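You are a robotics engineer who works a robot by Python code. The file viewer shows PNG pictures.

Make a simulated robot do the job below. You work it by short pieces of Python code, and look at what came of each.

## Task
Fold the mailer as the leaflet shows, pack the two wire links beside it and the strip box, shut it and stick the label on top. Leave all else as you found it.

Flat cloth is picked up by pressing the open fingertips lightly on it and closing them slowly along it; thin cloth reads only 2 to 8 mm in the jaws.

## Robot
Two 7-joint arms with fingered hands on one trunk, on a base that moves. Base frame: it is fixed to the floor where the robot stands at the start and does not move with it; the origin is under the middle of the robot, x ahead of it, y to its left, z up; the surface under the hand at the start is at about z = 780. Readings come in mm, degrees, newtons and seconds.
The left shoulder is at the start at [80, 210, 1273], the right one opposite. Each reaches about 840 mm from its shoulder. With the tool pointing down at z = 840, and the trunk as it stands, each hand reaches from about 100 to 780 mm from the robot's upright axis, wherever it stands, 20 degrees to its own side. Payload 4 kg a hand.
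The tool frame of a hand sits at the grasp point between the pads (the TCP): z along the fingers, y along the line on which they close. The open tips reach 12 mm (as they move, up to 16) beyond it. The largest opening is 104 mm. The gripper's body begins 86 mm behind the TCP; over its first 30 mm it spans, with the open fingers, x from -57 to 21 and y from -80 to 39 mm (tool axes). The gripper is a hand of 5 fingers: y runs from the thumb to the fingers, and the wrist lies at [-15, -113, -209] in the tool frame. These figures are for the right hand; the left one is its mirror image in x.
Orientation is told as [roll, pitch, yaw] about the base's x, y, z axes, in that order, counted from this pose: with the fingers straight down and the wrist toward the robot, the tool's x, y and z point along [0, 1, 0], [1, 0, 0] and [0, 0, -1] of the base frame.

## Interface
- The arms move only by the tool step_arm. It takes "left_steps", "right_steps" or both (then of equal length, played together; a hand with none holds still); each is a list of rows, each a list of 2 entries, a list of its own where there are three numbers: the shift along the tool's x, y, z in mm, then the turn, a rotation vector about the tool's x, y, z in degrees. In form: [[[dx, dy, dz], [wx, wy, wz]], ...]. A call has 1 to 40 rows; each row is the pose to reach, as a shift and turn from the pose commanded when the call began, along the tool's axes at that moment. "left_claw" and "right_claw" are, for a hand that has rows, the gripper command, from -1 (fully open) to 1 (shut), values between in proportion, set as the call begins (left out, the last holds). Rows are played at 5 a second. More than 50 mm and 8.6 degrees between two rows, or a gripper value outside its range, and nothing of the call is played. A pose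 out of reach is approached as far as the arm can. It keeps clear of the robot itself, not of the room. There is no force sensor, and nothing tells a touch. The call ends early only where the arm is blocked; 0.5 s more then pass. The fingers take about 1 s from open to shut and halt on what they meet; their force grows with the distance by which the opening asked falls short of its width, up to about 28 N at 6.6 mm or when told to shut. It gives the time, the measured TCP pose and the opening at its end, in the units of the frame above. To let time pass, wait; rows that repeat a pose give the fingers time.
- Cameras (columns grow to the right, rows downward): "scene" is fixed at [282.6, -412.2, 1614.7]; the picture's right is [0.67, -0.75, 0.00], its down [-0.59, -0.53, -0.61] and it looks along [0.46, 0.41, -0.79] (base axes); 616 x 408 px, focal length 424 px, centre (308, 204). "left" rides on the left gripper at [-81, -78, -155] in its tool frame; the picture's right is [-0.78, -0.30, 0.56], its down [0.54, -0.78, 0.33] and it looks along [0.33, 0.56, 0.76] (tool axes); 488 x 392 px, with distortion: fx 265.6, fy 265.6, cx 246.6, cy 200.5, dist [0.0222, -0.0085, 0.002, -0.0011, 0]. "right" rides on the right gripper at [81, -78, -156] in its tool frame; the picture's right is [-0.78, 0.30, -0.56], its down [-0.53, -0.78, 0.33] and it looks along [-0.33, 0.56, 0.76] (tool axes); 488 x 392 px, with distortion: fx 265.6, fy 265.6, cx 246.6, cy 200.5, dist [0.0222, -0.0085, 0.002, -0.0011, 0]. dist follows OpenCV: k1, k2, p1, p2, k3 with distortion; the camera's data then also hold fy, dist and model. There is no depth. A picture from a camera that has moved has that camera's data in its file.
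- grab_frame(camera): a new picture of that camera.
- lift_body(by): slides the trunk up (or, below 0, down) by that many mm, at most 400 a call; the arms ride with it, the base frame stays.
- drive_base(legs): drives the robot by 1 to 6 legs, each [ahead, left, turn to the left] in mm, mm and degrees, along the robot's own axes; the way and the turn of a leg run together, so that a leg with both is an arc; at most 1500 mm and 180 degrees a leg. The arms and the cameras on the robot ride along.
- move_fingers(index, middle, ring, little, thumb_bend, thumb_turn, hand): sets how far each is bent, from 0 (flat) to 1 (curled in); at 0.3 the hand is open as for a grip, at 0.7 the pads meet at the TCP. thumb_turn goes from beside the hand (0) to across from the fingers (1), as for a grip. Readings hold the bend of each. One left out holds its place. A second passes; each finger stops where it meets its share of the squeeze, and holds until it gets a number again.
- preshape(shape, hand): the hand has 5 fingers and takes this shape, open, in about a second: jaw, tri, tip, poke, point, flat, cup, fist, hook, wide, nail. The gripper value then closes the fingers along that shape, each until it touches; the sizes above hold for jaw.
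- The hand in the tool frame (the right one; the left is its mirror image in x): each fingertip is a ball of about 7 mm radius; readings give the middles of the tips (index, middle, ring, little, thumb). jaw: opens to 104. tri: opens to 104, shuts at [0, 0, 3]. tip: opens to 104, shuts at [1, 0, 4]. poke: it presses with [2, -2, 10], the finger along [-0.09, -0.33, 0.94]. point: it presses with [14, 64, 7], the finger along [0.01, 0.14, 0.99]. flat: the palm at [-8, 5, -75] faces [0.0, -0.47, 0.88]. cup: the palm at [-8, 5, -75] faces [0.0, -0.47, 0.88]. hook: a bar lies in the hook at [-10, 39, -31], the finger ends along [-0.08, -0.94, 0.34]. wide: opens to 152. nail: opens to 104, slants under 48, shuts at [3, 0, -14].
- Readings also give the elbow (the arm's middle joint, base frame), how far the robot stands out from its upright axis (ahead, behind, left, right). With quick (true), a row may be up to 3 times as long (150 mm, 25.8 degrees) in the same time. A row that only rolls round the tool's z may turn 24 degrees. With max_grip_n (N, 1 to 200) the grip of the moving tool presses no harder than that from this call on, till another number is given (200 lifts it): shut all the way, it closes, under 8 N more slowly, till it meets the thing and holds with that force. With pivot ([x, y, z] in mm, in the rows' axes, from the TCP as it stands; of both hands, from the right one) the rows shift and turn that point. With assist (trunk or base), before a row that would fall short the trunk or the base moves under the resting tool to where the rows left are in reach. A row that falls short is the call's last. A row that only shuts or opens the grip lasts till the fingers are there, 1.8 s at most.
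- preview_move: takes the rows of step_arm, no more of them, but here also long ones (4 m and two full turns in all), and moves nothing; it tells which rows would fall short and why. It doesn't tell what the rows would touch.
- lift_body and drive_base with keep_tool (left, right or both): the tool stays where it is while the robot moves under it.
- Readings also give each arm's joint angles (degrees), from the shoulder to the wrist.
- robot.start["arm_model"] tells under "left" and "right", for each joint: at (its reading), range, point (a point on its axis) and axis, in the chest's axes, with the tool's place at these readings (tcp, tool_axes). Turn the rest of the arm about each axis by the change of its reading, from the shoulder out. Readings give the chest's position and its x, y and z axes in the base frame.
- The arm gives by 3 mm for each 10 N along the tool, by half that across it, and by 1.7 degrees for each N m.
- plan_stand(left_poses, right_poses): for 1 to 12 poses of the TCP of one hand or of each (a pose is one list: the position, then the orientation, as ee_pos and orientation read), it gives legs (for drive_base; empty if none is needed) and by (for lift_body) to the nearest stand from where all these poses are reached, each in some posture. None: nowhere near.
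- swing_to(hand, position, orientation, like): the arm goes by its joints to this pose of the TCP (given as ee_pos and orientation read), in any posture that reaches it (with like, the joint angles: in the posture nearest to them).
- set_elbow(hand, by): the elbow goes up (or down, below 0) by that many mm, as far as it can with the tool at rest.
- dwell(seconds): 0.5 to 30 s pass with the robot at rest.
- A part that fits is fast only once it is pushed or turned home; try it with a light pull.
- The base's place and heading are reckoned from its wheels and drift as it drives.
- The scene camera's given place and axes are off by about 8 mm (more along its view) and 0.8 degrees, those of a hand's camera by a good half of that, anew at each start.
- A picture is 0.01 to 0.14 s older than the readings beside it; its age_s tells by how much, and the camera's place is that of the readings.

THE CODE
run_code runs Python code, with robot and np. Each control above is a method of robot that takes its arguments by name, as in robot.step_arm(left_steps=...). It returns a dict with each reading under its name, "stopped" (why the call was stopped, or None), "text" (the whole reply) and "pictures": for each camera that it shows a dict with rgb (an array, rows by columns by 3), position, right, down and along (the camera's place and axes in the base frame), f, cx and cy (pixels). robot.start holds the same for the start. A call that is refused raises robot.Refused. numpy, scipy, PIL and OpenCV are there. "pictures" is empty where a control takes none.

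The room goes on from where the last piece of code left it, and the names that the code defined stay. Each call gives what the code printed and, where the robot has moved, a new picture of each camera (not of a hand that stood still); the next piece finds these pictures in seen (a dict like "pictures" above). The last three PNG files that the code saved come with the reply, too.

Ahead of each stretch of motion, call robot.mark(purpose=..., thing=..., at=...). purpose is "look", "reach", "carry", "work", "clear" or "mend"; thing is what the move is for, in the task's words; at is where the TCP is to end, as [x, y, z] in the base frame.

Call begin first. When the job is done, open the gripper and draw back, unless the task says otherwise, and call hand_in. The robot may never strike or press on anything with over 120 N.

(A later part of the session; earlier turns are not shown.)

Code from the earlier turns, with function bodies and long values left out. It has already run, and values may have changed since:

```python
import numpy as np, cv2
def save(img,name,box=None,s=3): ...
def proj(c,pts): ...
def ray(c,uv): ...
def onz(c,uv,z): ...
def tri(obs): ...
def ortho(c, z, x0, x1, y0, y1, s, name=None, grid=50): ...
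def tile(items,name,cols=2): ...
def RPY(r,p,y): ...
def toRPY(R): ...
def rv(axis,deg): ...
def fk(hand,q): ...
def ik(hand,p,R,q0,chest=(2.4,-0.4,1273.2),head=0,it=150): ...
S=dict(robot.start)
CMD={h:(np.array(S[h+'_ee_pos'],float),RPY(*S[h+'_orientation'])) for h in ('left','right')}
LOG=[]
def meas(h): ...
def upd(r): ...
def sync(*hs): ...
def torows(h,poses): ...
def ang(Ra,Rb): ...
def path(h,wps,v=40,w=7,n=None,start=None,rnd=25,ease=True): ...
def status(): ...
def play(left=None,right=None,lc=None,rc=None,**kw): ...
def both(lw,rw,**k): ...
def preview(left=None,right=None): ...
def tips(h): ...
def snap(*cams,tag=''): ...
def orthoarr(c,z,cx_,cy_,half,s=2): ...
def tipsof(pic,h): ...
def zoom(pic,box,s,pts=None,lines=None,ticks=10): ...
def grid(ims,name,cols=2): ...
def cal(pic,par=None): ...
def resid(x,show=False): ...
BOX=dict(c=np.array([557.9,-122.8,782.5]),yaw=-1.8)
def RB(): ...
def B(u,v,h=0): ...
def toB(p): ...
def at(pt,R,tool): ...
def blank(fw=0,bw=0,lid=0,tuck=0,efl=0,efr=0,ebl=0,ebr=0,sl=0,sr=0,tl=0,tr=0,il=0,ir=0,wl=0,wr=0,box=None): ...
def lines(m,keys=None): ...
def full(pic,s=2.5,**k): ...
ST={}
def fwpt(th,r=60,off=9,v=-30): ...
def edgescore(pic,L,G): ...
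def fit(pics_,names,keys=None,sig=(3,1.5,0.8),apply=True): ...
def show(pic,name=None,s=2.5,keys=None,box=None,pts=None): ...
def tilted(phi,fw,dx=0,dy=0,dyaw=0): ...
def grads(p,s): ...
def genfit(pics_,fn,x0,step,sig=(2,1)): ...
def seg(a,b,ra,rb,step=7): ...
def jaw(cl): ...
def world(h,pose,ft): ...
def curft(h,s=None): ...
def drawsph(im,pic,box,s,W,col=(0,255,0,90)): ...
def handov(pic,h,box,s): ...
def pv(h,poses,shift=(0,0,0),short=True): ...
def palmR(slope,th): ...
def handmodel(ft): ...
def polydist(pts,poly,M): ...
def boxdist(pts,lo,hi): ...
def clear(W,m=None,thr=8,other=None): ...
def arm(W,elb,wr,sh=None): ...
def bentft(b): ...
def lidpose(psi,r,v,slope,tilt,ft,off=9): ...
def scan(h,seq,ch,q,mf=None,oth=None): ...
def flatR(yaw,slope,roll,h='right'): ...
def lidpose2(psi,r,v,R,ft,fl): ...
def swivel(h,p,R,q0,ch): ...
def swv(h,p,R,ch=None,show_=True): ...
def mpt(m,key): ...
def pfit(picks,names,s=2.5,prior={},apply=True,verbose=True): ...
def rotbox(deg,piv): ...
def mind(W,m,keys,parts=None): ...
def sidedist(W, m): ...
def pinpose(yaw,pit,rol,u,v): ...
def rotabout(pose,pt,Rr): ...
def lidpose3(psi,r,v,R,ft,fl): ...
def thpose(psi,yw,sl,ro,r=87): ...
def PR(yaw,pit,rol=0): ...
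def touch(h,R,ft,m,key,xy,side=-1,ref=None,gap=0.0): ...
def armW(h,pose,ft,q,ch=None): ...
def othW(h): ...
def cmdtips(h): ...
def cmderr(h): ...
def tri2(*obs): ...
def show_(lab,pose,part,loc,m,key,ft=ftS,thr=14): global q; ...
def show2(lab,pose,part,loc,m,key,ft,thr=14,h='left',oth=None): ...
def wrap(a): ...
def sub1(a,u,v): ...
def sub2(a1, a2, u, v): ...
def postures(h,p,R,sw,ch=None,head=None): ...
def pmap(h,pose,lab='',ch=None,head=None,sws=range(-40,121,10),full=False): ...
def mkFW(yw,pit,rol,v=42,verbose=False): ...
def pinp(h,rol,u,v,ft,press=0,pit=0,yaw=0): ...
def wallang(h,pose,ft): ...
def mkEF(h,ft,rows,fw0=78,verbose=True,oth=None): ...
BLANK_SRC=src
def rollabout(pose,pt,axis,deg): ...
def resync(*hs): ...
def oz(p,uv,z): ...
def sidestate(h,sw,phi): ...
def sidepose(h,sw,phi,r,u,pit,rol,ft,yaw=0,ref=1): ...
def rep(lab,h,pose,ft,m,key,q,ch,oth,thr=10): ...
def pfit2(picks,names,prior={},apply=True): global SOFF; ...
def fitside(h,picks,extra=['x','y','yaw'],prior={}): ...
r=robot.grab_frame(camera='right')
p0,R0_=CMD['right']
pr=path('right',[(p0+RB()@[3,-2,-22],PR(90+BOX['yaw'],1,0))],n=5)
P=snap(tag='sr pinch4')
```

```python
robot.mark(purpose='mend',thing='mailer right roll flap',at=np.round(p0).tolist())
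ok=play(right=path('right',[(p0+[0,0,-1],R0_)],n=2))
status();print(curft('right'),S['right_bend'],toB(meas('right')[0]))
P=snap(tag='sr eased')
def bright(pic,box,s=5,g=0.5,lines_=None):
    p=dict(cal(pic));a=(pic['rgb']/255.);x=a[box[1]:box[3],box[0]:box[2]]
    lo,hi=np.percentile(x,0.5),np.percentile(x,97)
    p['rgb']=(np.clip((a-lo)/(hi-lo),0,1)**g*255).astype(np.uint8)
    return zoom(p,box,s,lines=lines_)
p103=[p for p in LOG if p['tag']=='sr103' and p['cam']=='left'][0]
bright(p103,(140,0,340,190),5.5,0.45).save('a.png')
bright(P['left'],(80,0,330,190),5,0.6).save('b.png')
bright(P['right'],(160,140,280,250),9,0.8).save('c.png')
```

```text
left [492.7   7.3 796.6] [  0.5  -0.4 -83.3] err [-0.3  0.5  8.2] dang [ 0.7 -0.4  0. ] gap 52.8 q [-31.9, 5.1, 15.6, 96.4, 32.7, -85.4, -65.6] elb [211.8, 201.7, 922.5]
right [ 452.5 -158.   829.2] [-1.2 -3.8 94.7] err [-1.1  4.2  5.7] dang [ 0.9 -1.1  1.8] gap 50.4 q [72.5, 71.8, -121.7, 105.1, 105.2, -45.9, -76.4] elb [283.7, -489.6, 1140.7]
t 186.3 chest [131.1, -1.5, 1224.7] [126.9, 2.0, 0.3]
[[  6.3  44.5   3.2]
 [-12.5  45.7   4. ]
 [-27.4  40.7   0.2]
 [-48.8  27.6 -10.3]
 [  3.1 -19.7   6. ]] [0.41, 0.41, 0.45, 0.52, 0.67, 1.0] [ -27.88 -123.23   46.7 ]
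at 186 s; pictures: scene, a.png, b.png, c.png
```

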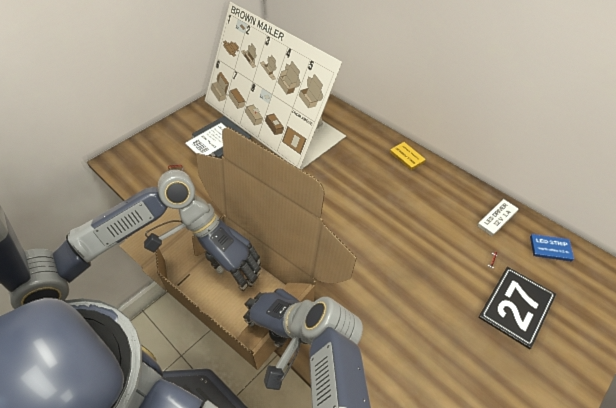

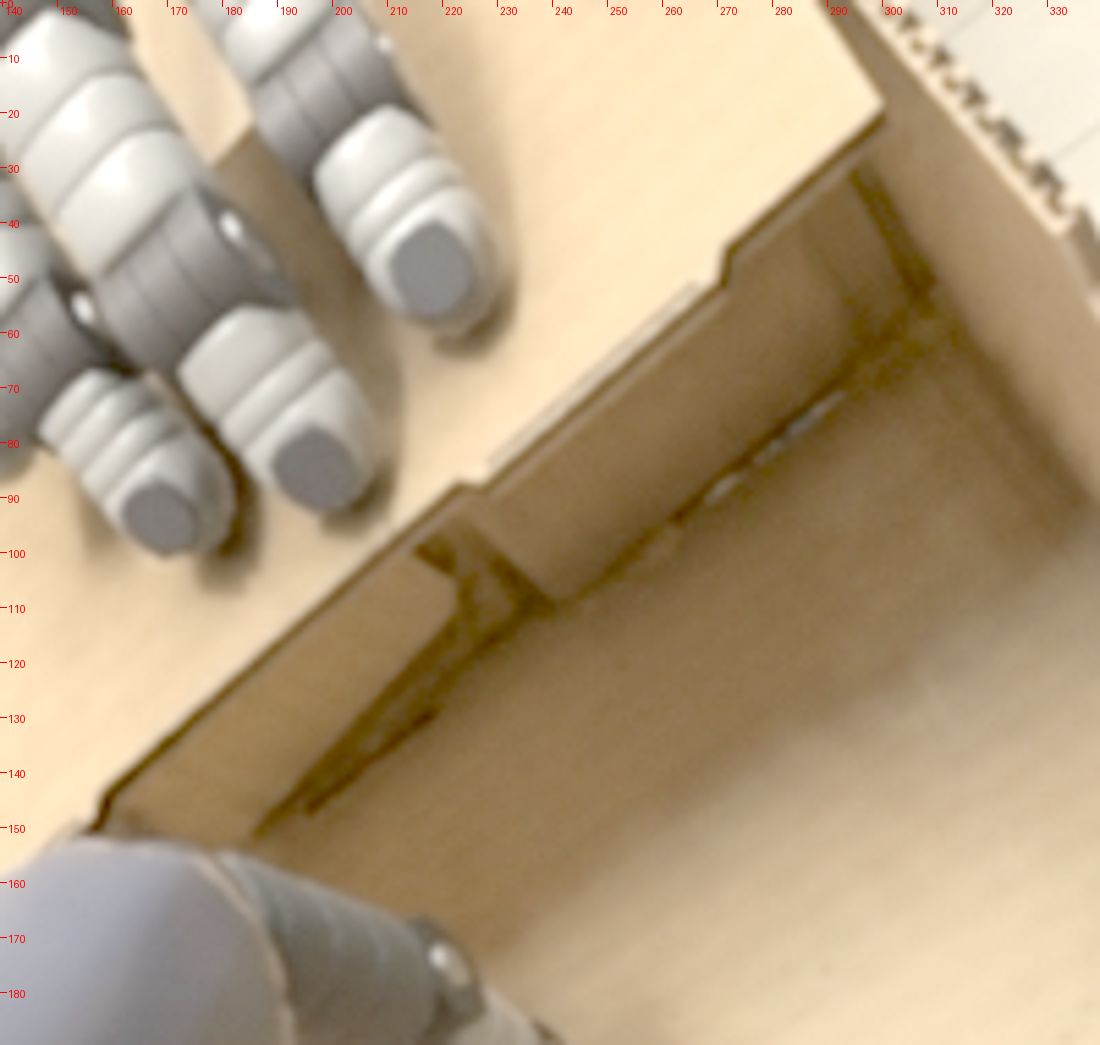

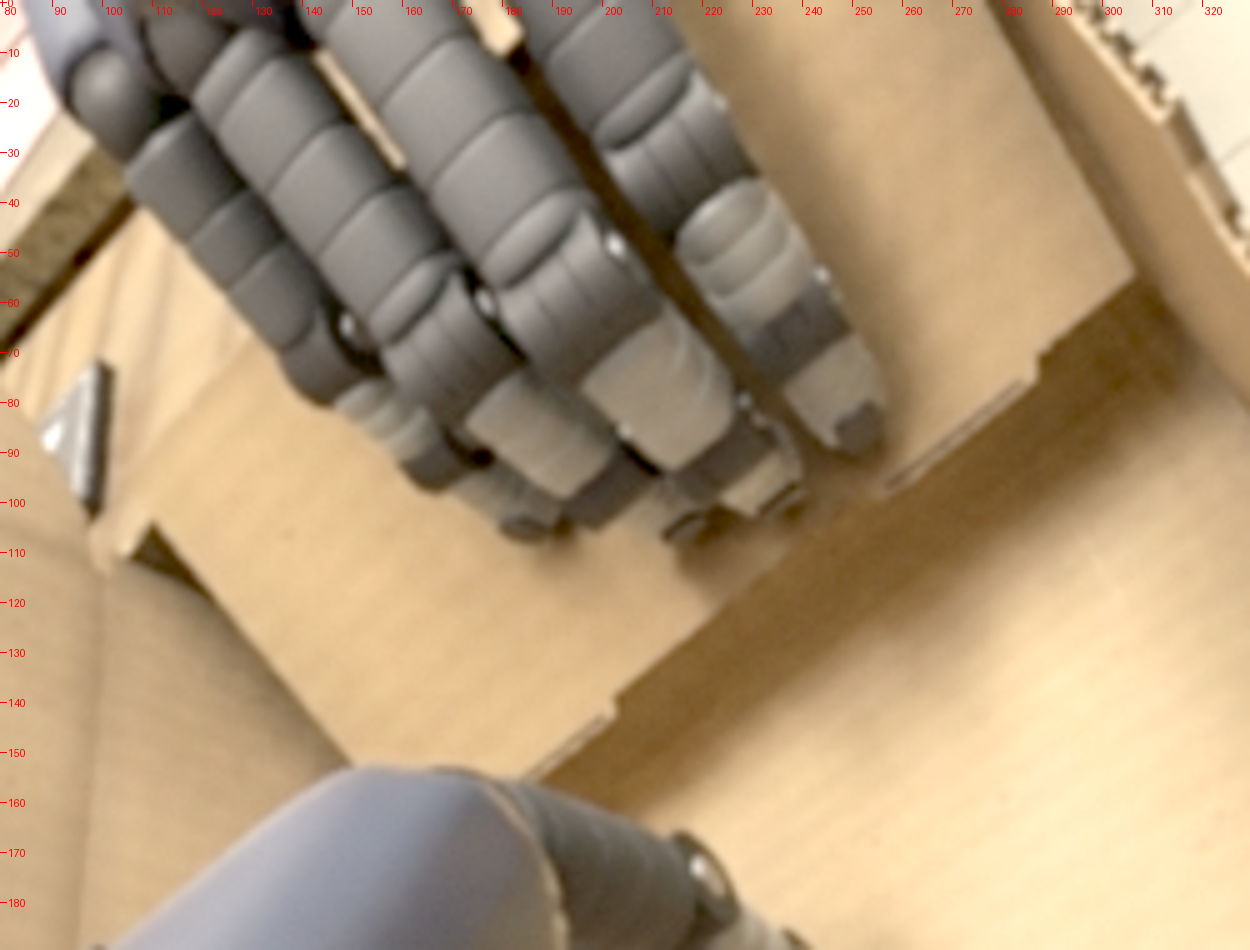

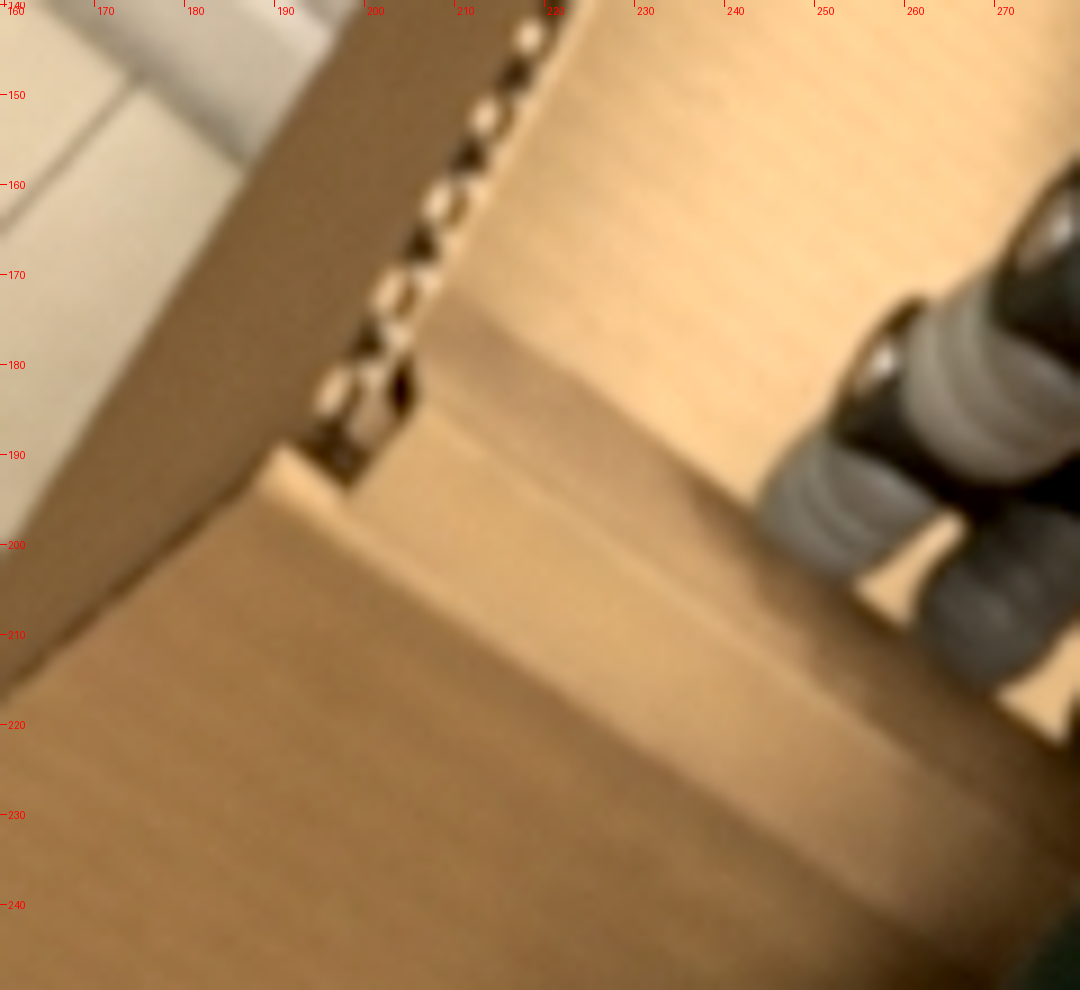

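```python
import inspect
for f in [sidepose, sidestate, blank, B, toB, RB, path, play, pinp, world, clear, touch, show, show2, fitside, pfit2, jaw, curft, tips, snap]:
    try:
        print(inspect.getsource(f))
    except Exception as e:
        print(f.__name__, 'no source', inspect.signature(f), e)
print(BOX, ST)
status()
P=snap('scene','left','right',tag='ctx')
```

```text
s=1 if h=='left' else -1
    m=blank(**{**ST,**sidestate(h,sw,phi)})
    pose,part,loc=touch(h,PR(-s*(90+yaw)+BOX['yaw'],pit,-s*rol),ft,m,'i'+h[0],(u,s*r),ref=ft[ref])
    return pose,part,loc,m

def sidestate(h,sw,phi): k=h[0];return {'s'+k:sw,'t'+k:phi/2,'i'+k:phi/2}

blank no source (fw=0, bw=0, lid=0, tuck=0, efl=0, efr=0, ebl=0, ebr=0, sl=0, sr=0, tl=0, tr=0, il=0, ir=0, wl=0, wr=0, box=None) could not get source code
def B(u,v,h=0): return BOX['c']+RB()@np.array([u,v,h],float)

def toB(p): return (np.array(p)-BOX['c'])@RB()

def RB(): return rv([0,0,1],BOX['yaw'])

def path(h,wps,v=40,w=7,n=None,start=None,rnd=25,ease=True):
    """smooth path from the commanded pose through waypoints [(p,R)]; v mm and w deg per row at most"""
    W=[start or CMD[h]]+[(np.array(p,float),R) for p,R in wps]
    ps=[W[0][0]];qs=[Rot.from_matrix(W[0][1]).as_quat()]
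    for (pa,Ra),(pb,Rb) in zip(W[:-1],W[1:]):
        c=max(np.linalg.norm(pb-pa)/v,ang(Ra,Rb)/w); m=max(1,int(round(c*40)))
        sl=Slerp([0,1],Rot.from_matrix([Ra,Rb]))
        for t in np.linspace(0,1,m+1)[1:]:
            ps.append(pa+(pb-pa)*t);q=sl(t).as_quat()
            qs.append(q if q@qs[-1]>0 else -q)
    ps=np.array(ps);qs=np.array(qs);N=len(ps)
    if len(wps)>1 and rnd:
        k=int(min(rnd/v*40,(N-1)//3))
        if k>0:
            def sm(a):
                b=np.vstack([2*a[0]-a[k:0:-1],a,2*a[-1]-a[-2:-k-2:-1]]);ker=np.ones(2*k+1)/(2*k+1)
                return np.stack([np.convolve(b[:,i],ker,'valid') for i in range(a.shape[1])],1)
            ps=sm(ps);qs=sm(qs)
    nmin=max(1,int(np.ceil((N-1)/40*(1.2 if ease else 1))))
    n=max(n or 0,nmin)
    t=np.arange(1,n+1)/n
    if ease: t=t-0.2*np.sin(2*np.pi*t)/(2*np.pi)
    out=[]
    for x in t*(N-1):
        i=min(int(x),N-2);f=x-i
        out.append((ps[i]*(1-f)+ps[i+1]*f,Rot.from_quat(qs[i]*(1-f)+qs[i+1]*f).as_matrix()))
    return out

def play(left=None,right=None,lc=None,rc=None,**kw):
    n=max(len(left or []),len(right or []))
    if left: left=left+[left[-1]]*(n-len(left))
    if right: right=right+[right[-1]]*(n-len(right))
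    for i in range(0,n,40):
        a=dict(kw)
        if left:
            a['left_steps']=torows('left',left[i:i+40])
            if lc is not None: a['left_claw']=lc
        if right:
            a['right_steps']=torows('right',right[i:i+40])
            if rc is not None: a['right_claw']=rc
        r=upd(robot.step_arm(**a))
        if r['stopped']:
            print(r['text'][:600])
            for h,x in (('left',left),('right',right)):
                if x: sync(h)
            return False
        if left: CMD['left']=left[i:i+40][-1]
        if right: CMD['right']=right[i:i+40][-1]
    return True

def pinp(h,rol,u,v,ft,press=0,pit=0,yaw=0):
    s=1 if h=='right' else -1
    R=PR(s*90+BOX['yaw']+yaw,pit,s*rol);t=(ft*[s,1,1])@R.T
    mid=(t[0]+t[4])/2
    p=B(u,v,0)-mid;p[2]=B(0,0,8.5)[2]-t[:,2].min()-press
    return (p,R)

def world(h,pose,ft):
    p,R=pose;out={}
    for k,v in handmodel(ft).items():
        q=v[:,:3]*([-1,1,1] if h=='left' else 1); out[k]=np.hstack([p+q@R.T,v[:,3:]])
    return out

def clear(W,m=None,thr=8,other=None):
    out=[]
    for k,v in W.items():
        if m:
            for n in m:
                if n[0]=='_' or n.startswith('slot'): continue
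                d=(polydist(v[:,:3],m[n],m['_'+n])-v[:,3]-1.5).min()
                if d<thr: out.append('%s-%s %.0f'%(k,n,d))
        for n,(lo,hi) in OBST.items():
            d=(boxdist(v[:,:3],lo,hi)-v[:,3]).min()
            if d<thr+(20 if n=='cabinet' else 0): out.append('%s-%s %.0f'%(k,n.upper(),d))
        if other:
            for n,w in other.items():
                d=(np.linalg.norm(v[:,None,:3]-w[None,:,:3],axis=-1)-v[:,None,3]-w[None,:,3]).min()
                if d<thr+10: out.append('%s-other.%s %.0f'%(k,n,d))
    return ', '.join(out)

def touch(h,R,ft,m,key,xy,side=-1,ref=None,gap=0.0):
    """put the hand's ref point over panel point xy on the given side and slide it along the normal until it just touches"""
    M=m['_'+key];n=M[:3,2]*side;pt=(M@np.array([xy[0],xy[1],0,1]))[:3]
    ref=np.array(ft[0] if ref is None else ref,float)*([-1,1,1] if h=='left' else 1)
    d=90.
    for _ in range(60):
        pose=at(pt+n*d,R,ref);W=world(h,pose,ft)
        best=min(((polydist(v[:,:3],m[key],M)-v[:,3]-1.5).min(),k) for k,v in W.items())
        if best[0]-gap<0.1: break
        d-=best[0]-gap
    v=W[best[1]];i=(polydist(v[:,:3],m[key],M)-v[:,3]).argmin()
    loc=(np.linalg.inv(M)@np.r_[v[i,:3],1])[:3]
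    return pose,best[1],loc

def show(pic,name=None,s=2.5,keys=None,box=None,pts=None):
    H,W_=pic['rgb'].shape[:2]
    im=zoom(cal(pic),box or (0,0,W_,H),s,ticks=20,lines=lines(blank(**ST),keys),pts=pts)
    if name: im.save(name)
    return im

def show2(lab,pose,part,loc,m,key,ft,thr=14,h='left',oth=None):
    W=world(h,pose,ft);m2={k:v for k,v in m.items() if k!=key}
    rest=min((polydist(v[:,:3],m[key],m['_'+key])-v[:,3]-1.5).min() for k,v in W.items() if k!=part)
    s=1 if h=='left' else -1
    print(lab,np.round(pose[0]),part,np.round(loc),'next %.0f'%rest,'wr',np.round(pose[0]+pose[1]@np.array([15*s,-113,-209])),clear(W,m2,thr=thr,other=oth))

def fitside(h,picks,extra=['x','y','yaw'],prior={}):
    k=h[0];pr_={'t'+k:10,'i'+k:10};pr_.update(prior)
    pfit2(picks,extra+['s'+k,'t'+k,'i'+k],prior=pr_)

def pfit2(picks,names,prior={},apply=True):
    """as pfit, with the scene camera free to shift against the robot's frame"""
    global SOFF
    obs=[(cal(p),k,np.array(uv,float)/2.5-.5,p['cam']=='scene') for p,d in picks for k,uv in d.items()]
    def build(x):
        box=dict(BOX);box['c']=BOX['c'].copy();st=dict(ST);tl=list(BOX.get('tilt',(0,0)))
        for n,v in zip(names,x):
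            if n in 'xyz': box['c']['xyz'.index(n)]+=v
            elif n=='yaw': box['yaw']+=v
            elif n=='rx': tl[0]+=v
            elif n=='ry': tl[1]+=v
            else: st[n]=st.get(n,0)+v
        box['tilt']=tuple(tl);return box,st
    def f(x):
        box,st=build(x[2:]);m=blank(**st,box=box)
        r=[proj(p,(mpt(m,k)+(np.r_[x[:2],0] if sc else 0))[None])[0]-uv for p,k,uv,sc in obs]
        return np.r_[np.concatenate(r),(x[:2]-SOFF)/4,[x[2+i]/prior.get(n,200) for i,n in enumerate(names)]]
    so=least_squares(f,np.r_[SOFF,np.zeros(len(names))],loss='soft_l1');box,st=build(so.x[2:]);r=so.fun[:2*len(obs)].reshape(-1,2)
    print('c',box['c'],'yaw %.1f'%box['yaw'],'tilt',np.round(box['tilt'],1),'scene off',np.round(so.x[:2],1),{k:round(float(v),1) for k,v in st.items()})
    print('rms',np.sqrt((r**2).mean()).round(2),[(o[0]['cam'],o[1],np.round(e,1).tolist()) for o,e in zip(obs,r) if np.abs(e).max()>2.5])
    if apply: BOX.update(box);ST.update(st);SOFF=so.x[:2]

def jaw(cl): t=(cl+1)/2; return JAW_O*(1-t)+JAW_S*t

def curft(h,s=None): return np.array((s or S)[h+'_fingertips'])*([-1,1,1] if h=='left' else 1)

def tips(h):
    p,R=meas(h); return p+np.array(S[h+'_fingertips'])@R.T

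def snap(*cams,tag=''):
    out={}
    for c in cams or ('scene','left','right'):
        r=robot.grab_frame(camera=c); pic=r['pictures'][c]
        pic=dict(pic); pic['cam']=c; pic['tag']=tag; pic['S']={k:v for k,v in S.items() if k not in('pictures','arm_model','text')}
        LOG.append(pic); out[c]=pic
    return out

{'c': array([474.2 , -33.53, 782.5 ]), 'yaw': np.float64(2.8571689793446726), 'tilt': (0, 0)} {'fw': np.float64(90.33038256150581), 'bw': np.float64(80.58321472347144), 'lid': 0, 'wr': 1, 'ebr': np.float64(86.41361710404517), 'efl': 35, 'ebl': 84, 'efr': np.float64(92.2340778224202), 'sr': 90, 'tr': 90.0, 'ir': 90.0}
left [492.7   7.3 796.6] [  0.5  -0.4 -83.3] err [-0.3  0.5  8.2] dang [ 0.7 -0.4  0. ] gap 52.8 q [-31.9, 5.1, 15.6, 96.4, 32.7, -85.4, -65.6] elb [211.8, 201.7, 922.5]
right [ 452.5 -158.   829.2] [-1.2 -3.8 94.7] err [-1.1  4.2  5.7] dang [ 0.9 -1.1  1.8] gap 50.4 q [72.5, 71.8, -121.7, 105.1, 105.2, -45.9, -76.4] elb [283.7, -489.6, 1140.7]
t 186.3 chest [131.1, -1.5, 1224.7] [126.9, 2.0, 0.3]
at 186 s; pictures: none, as the robot has not moved
```

```python
from PIL import Image
def up(pic,s=2.5,g=1.0):
    a=(255*(pic['rgb']/255.)**g).astype(np.uint8)
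    return Image.fromarray(a).resize((int(a.shape[1]*s),int(a.shape[0]*s)),Image.BICUBIC)
up(P['scene'],2.5,0.8).save('a.png');up(P['left'],2.5,0.7).save('b.png');up(P['right'],2.5,0.6).save('c.png')
print([ (k,S[k]) for k in S if k.startswith('right') ])
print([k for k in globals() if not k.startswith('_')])
```

```text
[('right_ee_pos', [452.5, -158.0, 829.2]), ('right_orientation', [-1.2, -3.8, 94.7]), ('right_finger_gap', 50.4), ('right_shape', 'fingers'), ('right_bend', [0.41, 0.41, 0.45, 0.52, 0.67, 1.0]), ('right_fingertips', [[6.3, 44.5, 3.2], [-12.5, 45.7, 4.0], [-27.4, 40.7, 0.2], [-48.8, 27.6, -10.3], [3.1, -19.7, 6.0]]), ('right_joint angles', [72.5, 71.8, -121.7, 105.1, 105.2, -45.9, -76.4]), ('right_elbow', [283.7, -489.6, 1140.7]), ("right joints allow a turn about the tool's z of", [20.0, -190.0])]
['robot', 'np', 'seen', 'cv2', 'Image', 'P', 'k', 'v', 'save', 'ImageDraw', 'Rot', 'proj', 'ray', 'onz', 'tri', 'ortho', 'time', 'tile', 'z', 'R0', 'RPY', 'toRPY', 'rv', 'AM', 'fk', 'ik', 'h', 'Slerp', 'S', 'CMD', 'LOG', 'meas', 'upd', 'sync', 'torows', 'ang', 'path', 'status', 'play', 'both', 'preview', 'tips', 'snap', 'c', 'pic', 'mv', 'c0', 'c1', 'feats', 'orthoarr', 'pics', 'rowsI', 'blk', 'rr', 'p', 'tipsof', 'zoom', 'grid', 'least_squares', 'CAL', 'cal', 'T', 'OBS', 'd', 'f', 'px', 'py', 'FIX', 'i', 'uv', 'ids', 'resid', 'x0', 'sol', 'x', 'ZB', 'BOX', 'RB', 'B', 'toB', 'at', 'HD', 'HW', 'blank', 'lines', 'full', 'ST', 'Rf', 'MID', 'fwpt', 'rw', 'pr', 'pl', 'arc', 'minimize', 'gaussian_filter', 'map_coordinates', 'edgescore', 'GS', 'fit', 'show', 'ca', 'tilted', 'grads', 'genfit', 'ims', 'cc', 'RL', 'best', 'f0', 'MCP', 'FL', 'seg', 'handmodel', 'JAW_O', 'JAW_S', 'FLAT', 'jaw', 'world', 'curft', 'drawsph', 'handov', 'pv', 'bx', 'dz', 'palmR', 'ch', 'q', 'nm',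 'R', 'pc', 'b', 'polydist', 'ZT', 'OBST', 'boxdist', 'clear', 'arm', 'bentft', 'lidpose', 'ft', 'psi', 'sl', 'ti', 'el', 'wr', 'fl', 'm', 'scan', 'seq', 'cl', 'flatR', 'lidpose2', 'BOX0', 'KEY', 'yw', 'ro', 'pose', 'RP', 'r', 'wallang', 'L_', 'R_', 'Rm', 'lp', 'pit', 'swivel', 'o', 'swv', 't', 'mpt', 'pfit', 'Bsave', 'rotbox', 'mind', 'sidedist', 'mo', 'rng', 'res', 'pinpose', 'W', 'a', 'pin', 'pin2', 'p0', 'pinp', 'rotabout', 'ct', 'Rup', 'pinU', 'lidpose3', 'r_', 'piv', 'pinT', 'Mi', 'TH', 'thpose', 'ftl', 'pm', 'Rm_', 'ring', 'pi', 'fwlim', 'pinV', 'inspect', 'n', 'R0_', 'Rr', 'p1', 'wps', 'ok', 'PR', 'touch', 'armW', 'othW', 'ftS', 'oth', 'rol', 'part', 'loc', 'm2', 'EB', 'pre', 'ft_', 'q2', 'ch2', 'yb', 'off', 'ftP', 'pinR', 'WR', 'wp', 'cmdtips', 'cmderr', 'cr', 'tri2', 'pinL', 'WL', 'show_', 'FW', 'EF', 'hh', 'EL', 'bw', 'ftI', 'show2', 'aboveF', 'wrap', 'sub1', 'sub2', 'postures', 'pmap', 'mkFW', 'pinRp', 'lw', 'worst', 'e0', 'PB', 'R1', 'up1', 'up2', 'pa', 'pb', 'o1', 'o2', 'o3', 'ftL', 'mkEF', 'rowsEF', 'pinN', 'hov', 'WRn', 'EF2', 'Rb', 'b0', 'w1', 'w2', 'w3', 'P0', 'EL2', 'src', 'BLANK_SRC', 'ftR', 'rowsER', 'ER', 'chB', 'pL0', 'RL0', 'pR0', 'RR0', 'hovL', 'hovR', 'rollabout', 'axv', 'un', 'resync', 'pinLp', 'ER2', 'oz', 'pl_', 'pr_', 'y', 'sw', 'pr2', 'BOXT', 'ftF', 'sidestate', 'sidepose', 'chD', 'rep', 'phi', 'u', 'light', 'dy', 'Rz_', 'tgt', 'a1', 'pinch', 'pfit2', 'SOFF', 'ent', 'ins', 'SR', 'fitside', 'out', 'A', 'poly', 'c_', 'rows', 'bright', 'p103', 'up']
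at 186 s; pictures: a.png, b.png, c.png
```

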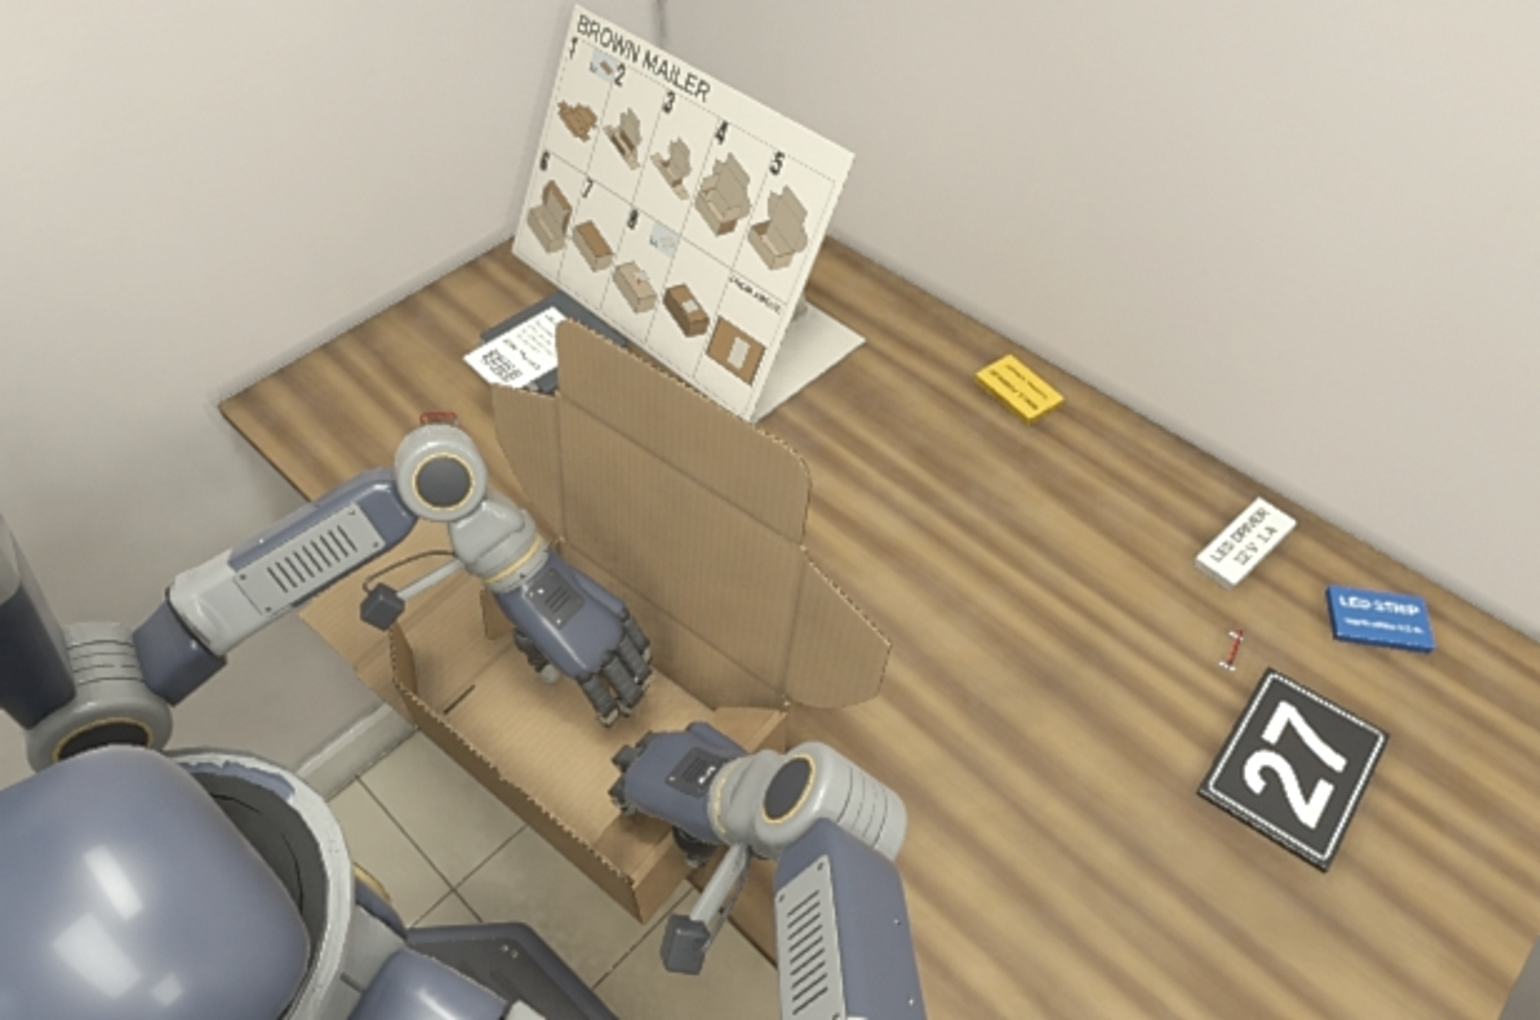

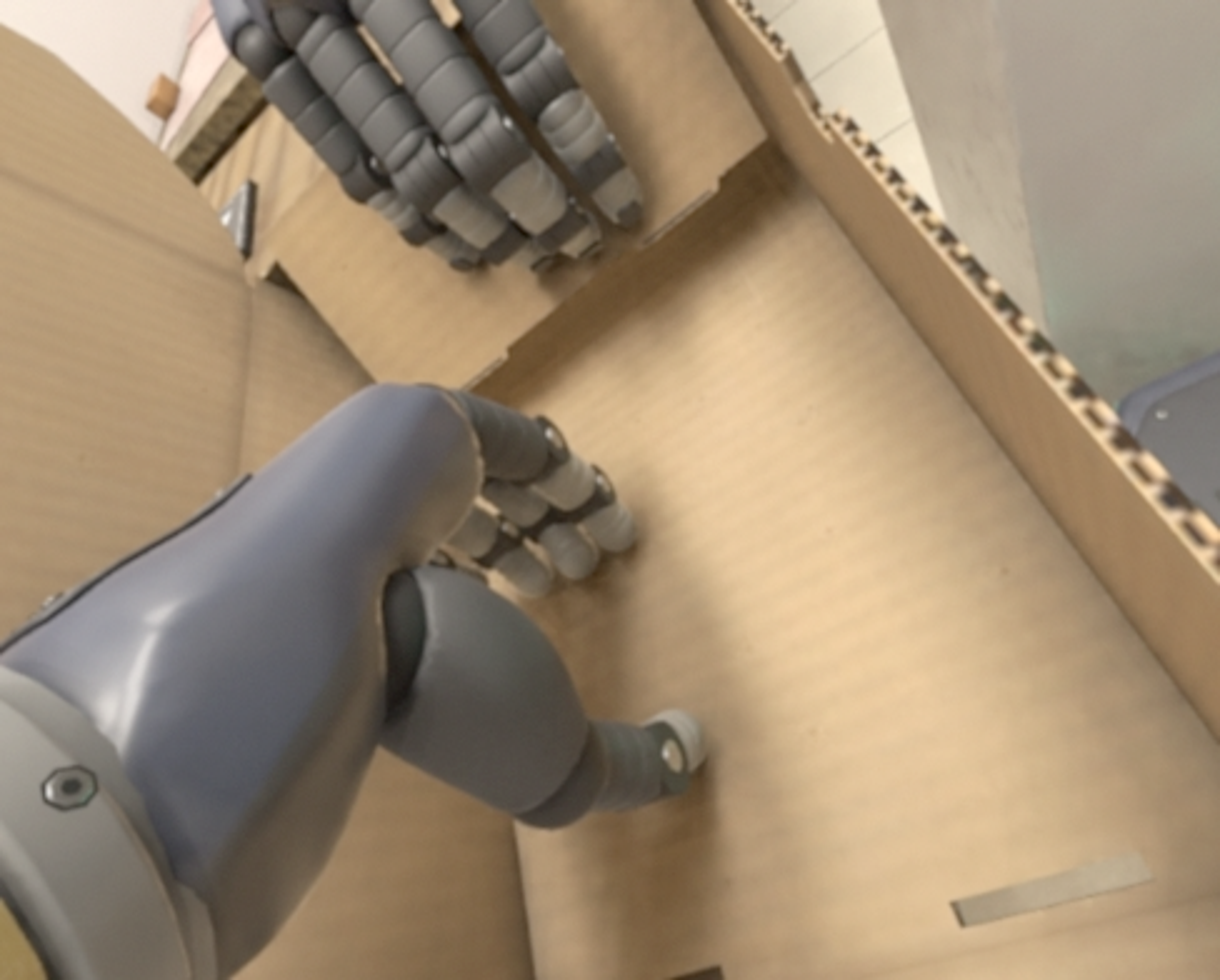

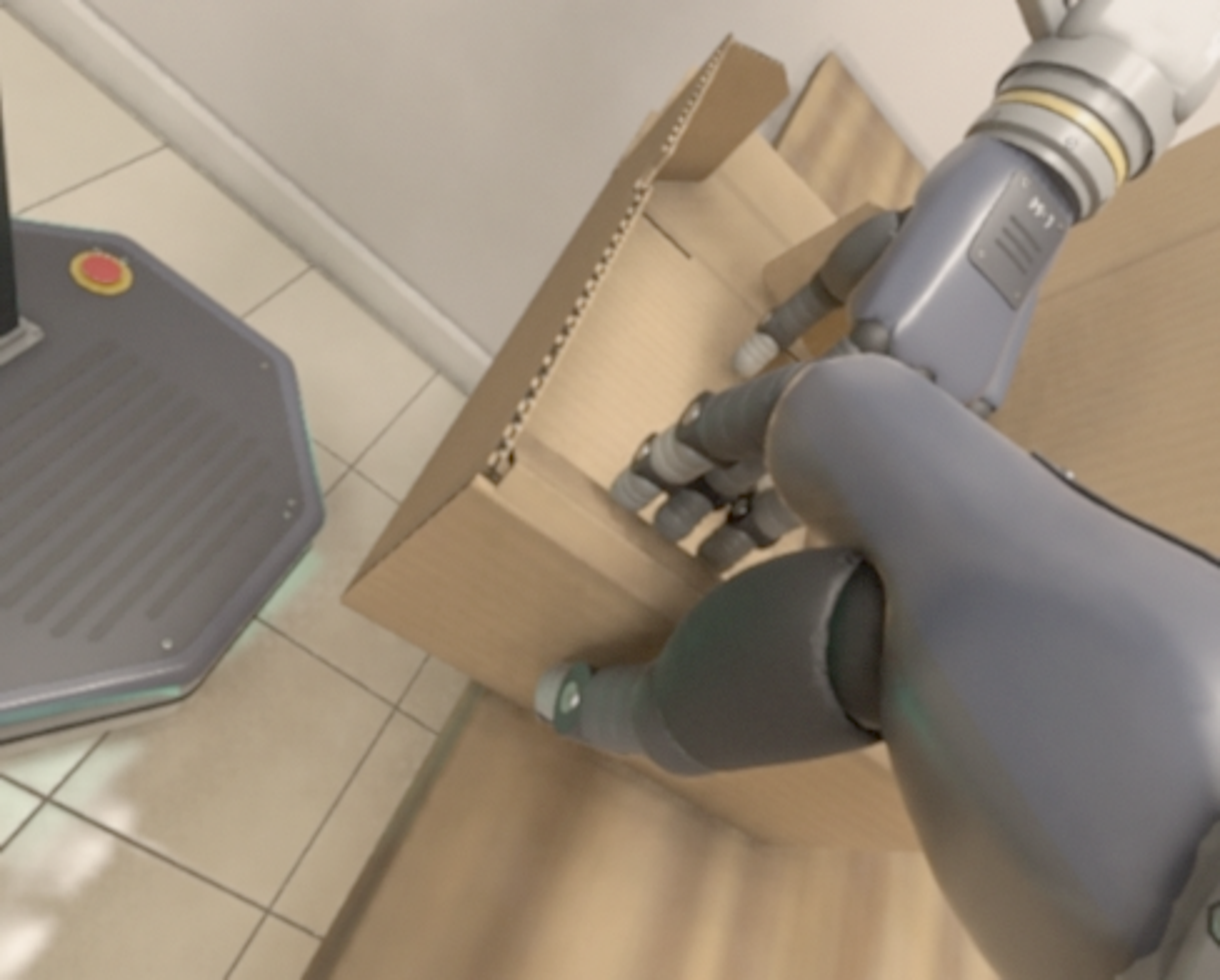

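```python
print(BLANK_SRC if isinstance(BLANK_SRC,str) else '')
ST.update(sr=88,tr=67,ir=68)
show(P['left'],'b.png');show(P['right'],'c.png')
```

```text
        put('ef'+n,F@T(t=(0,s*127.7,0))@T(rv([1,0,0],s*ef)),[(-3,0),(-3,s*81.5),(-70,s*81.5),(-83,s*60),(-83,0)])
        put('eb'+n,K@T(t=(0,s*127.7,0))@T(rv([1,0,0],s*eb)),[(3,0),(3,s*81.5),(70,s*81.5),(84,s*60),(84,0)])
        put('w'+n,L@T(t=(0,s*121.3,0))@T(rv([1,0,0],s*wg)),[(2,0),(4,s*16),(20,s*42),(45,s*62),(73,s*79),(135,s*79),(161,0)])
        Sd=W@T(t=(0,s*HW,0))@T(rv([1,0,0],s*sw))
        put('s'+n,Sd,[(-87.5,0),(-87.5,s*90),(87.5,s*90),(87.5,0)])
        Tp=Sd@T(t=(0,s*90,0))@T(rv([1,0,0],s*tp))
        put('t'+n,Tp,[(-83,0),(-83,s*6.5),(83,s*6.5),(83,0)])
        put('i'+n,Tp@T(t=(0,s*6.5,0))@T(rv([1,0,0],s*inn)),[(-83,0),(-80,s*86.5),(80,s*86.5),(83,0)])
    return out

at 186 s; pictures: b.png, c.png
```

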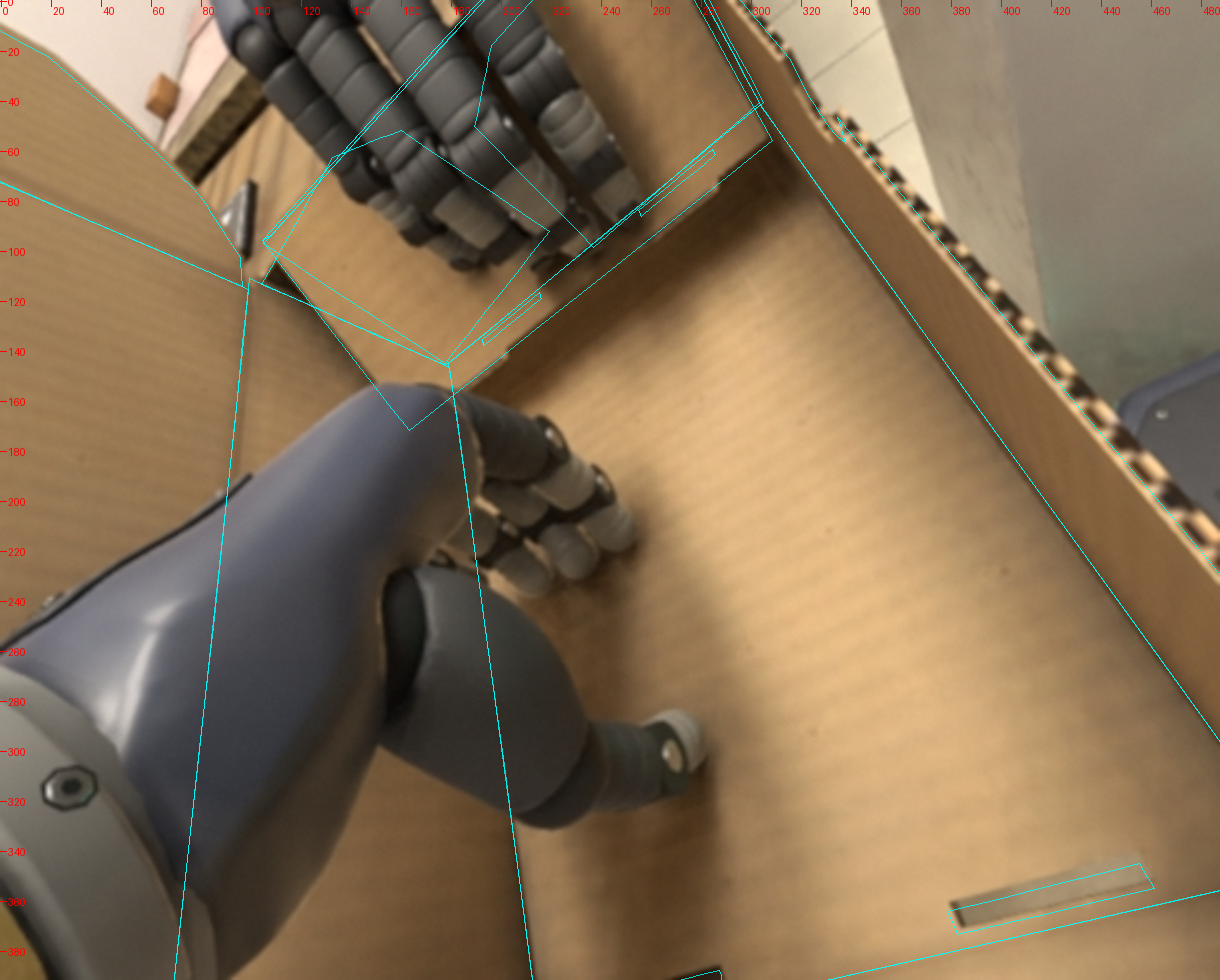

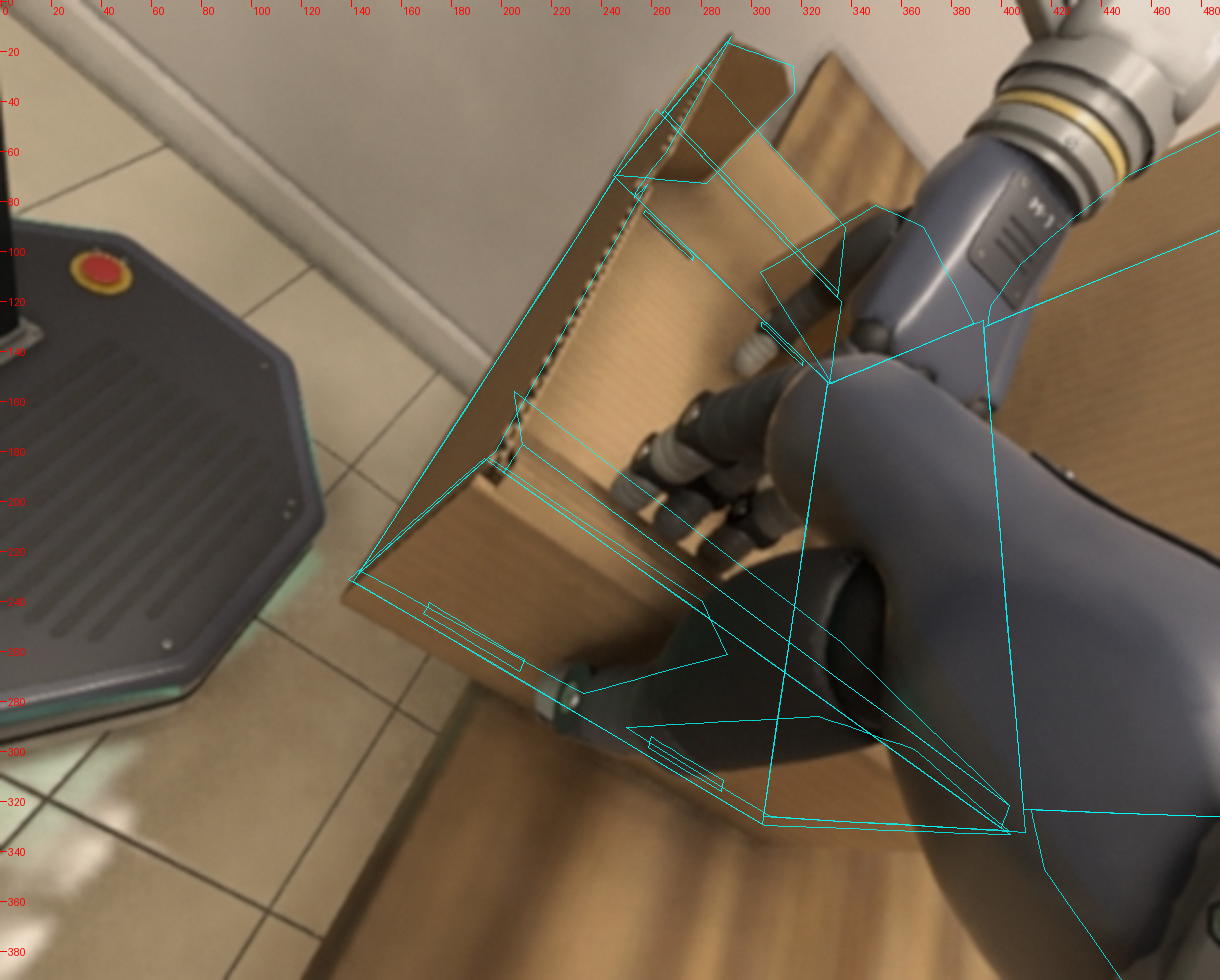

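```python
def crop(pic,box,s=8,g=0.7):
    a=(255*(pic['rgb']/255.)**g).astype(np.uint8)
    im=Image.fromarray(a).crop(box)
    return im.resize((im.width*s,im.height*s),Image.LANCZOS)
crop(P['right'],(130,140,300,290),7,0.6).save('a.png')
crop(P['left'],(70,0,340,170),5,0.6).save('b.png')
crop(P['scene'],(200,260,340,380),9,0.7).save('c.png')
```

```text
at 186 s; pictures: a.png, b.png, c.png
```

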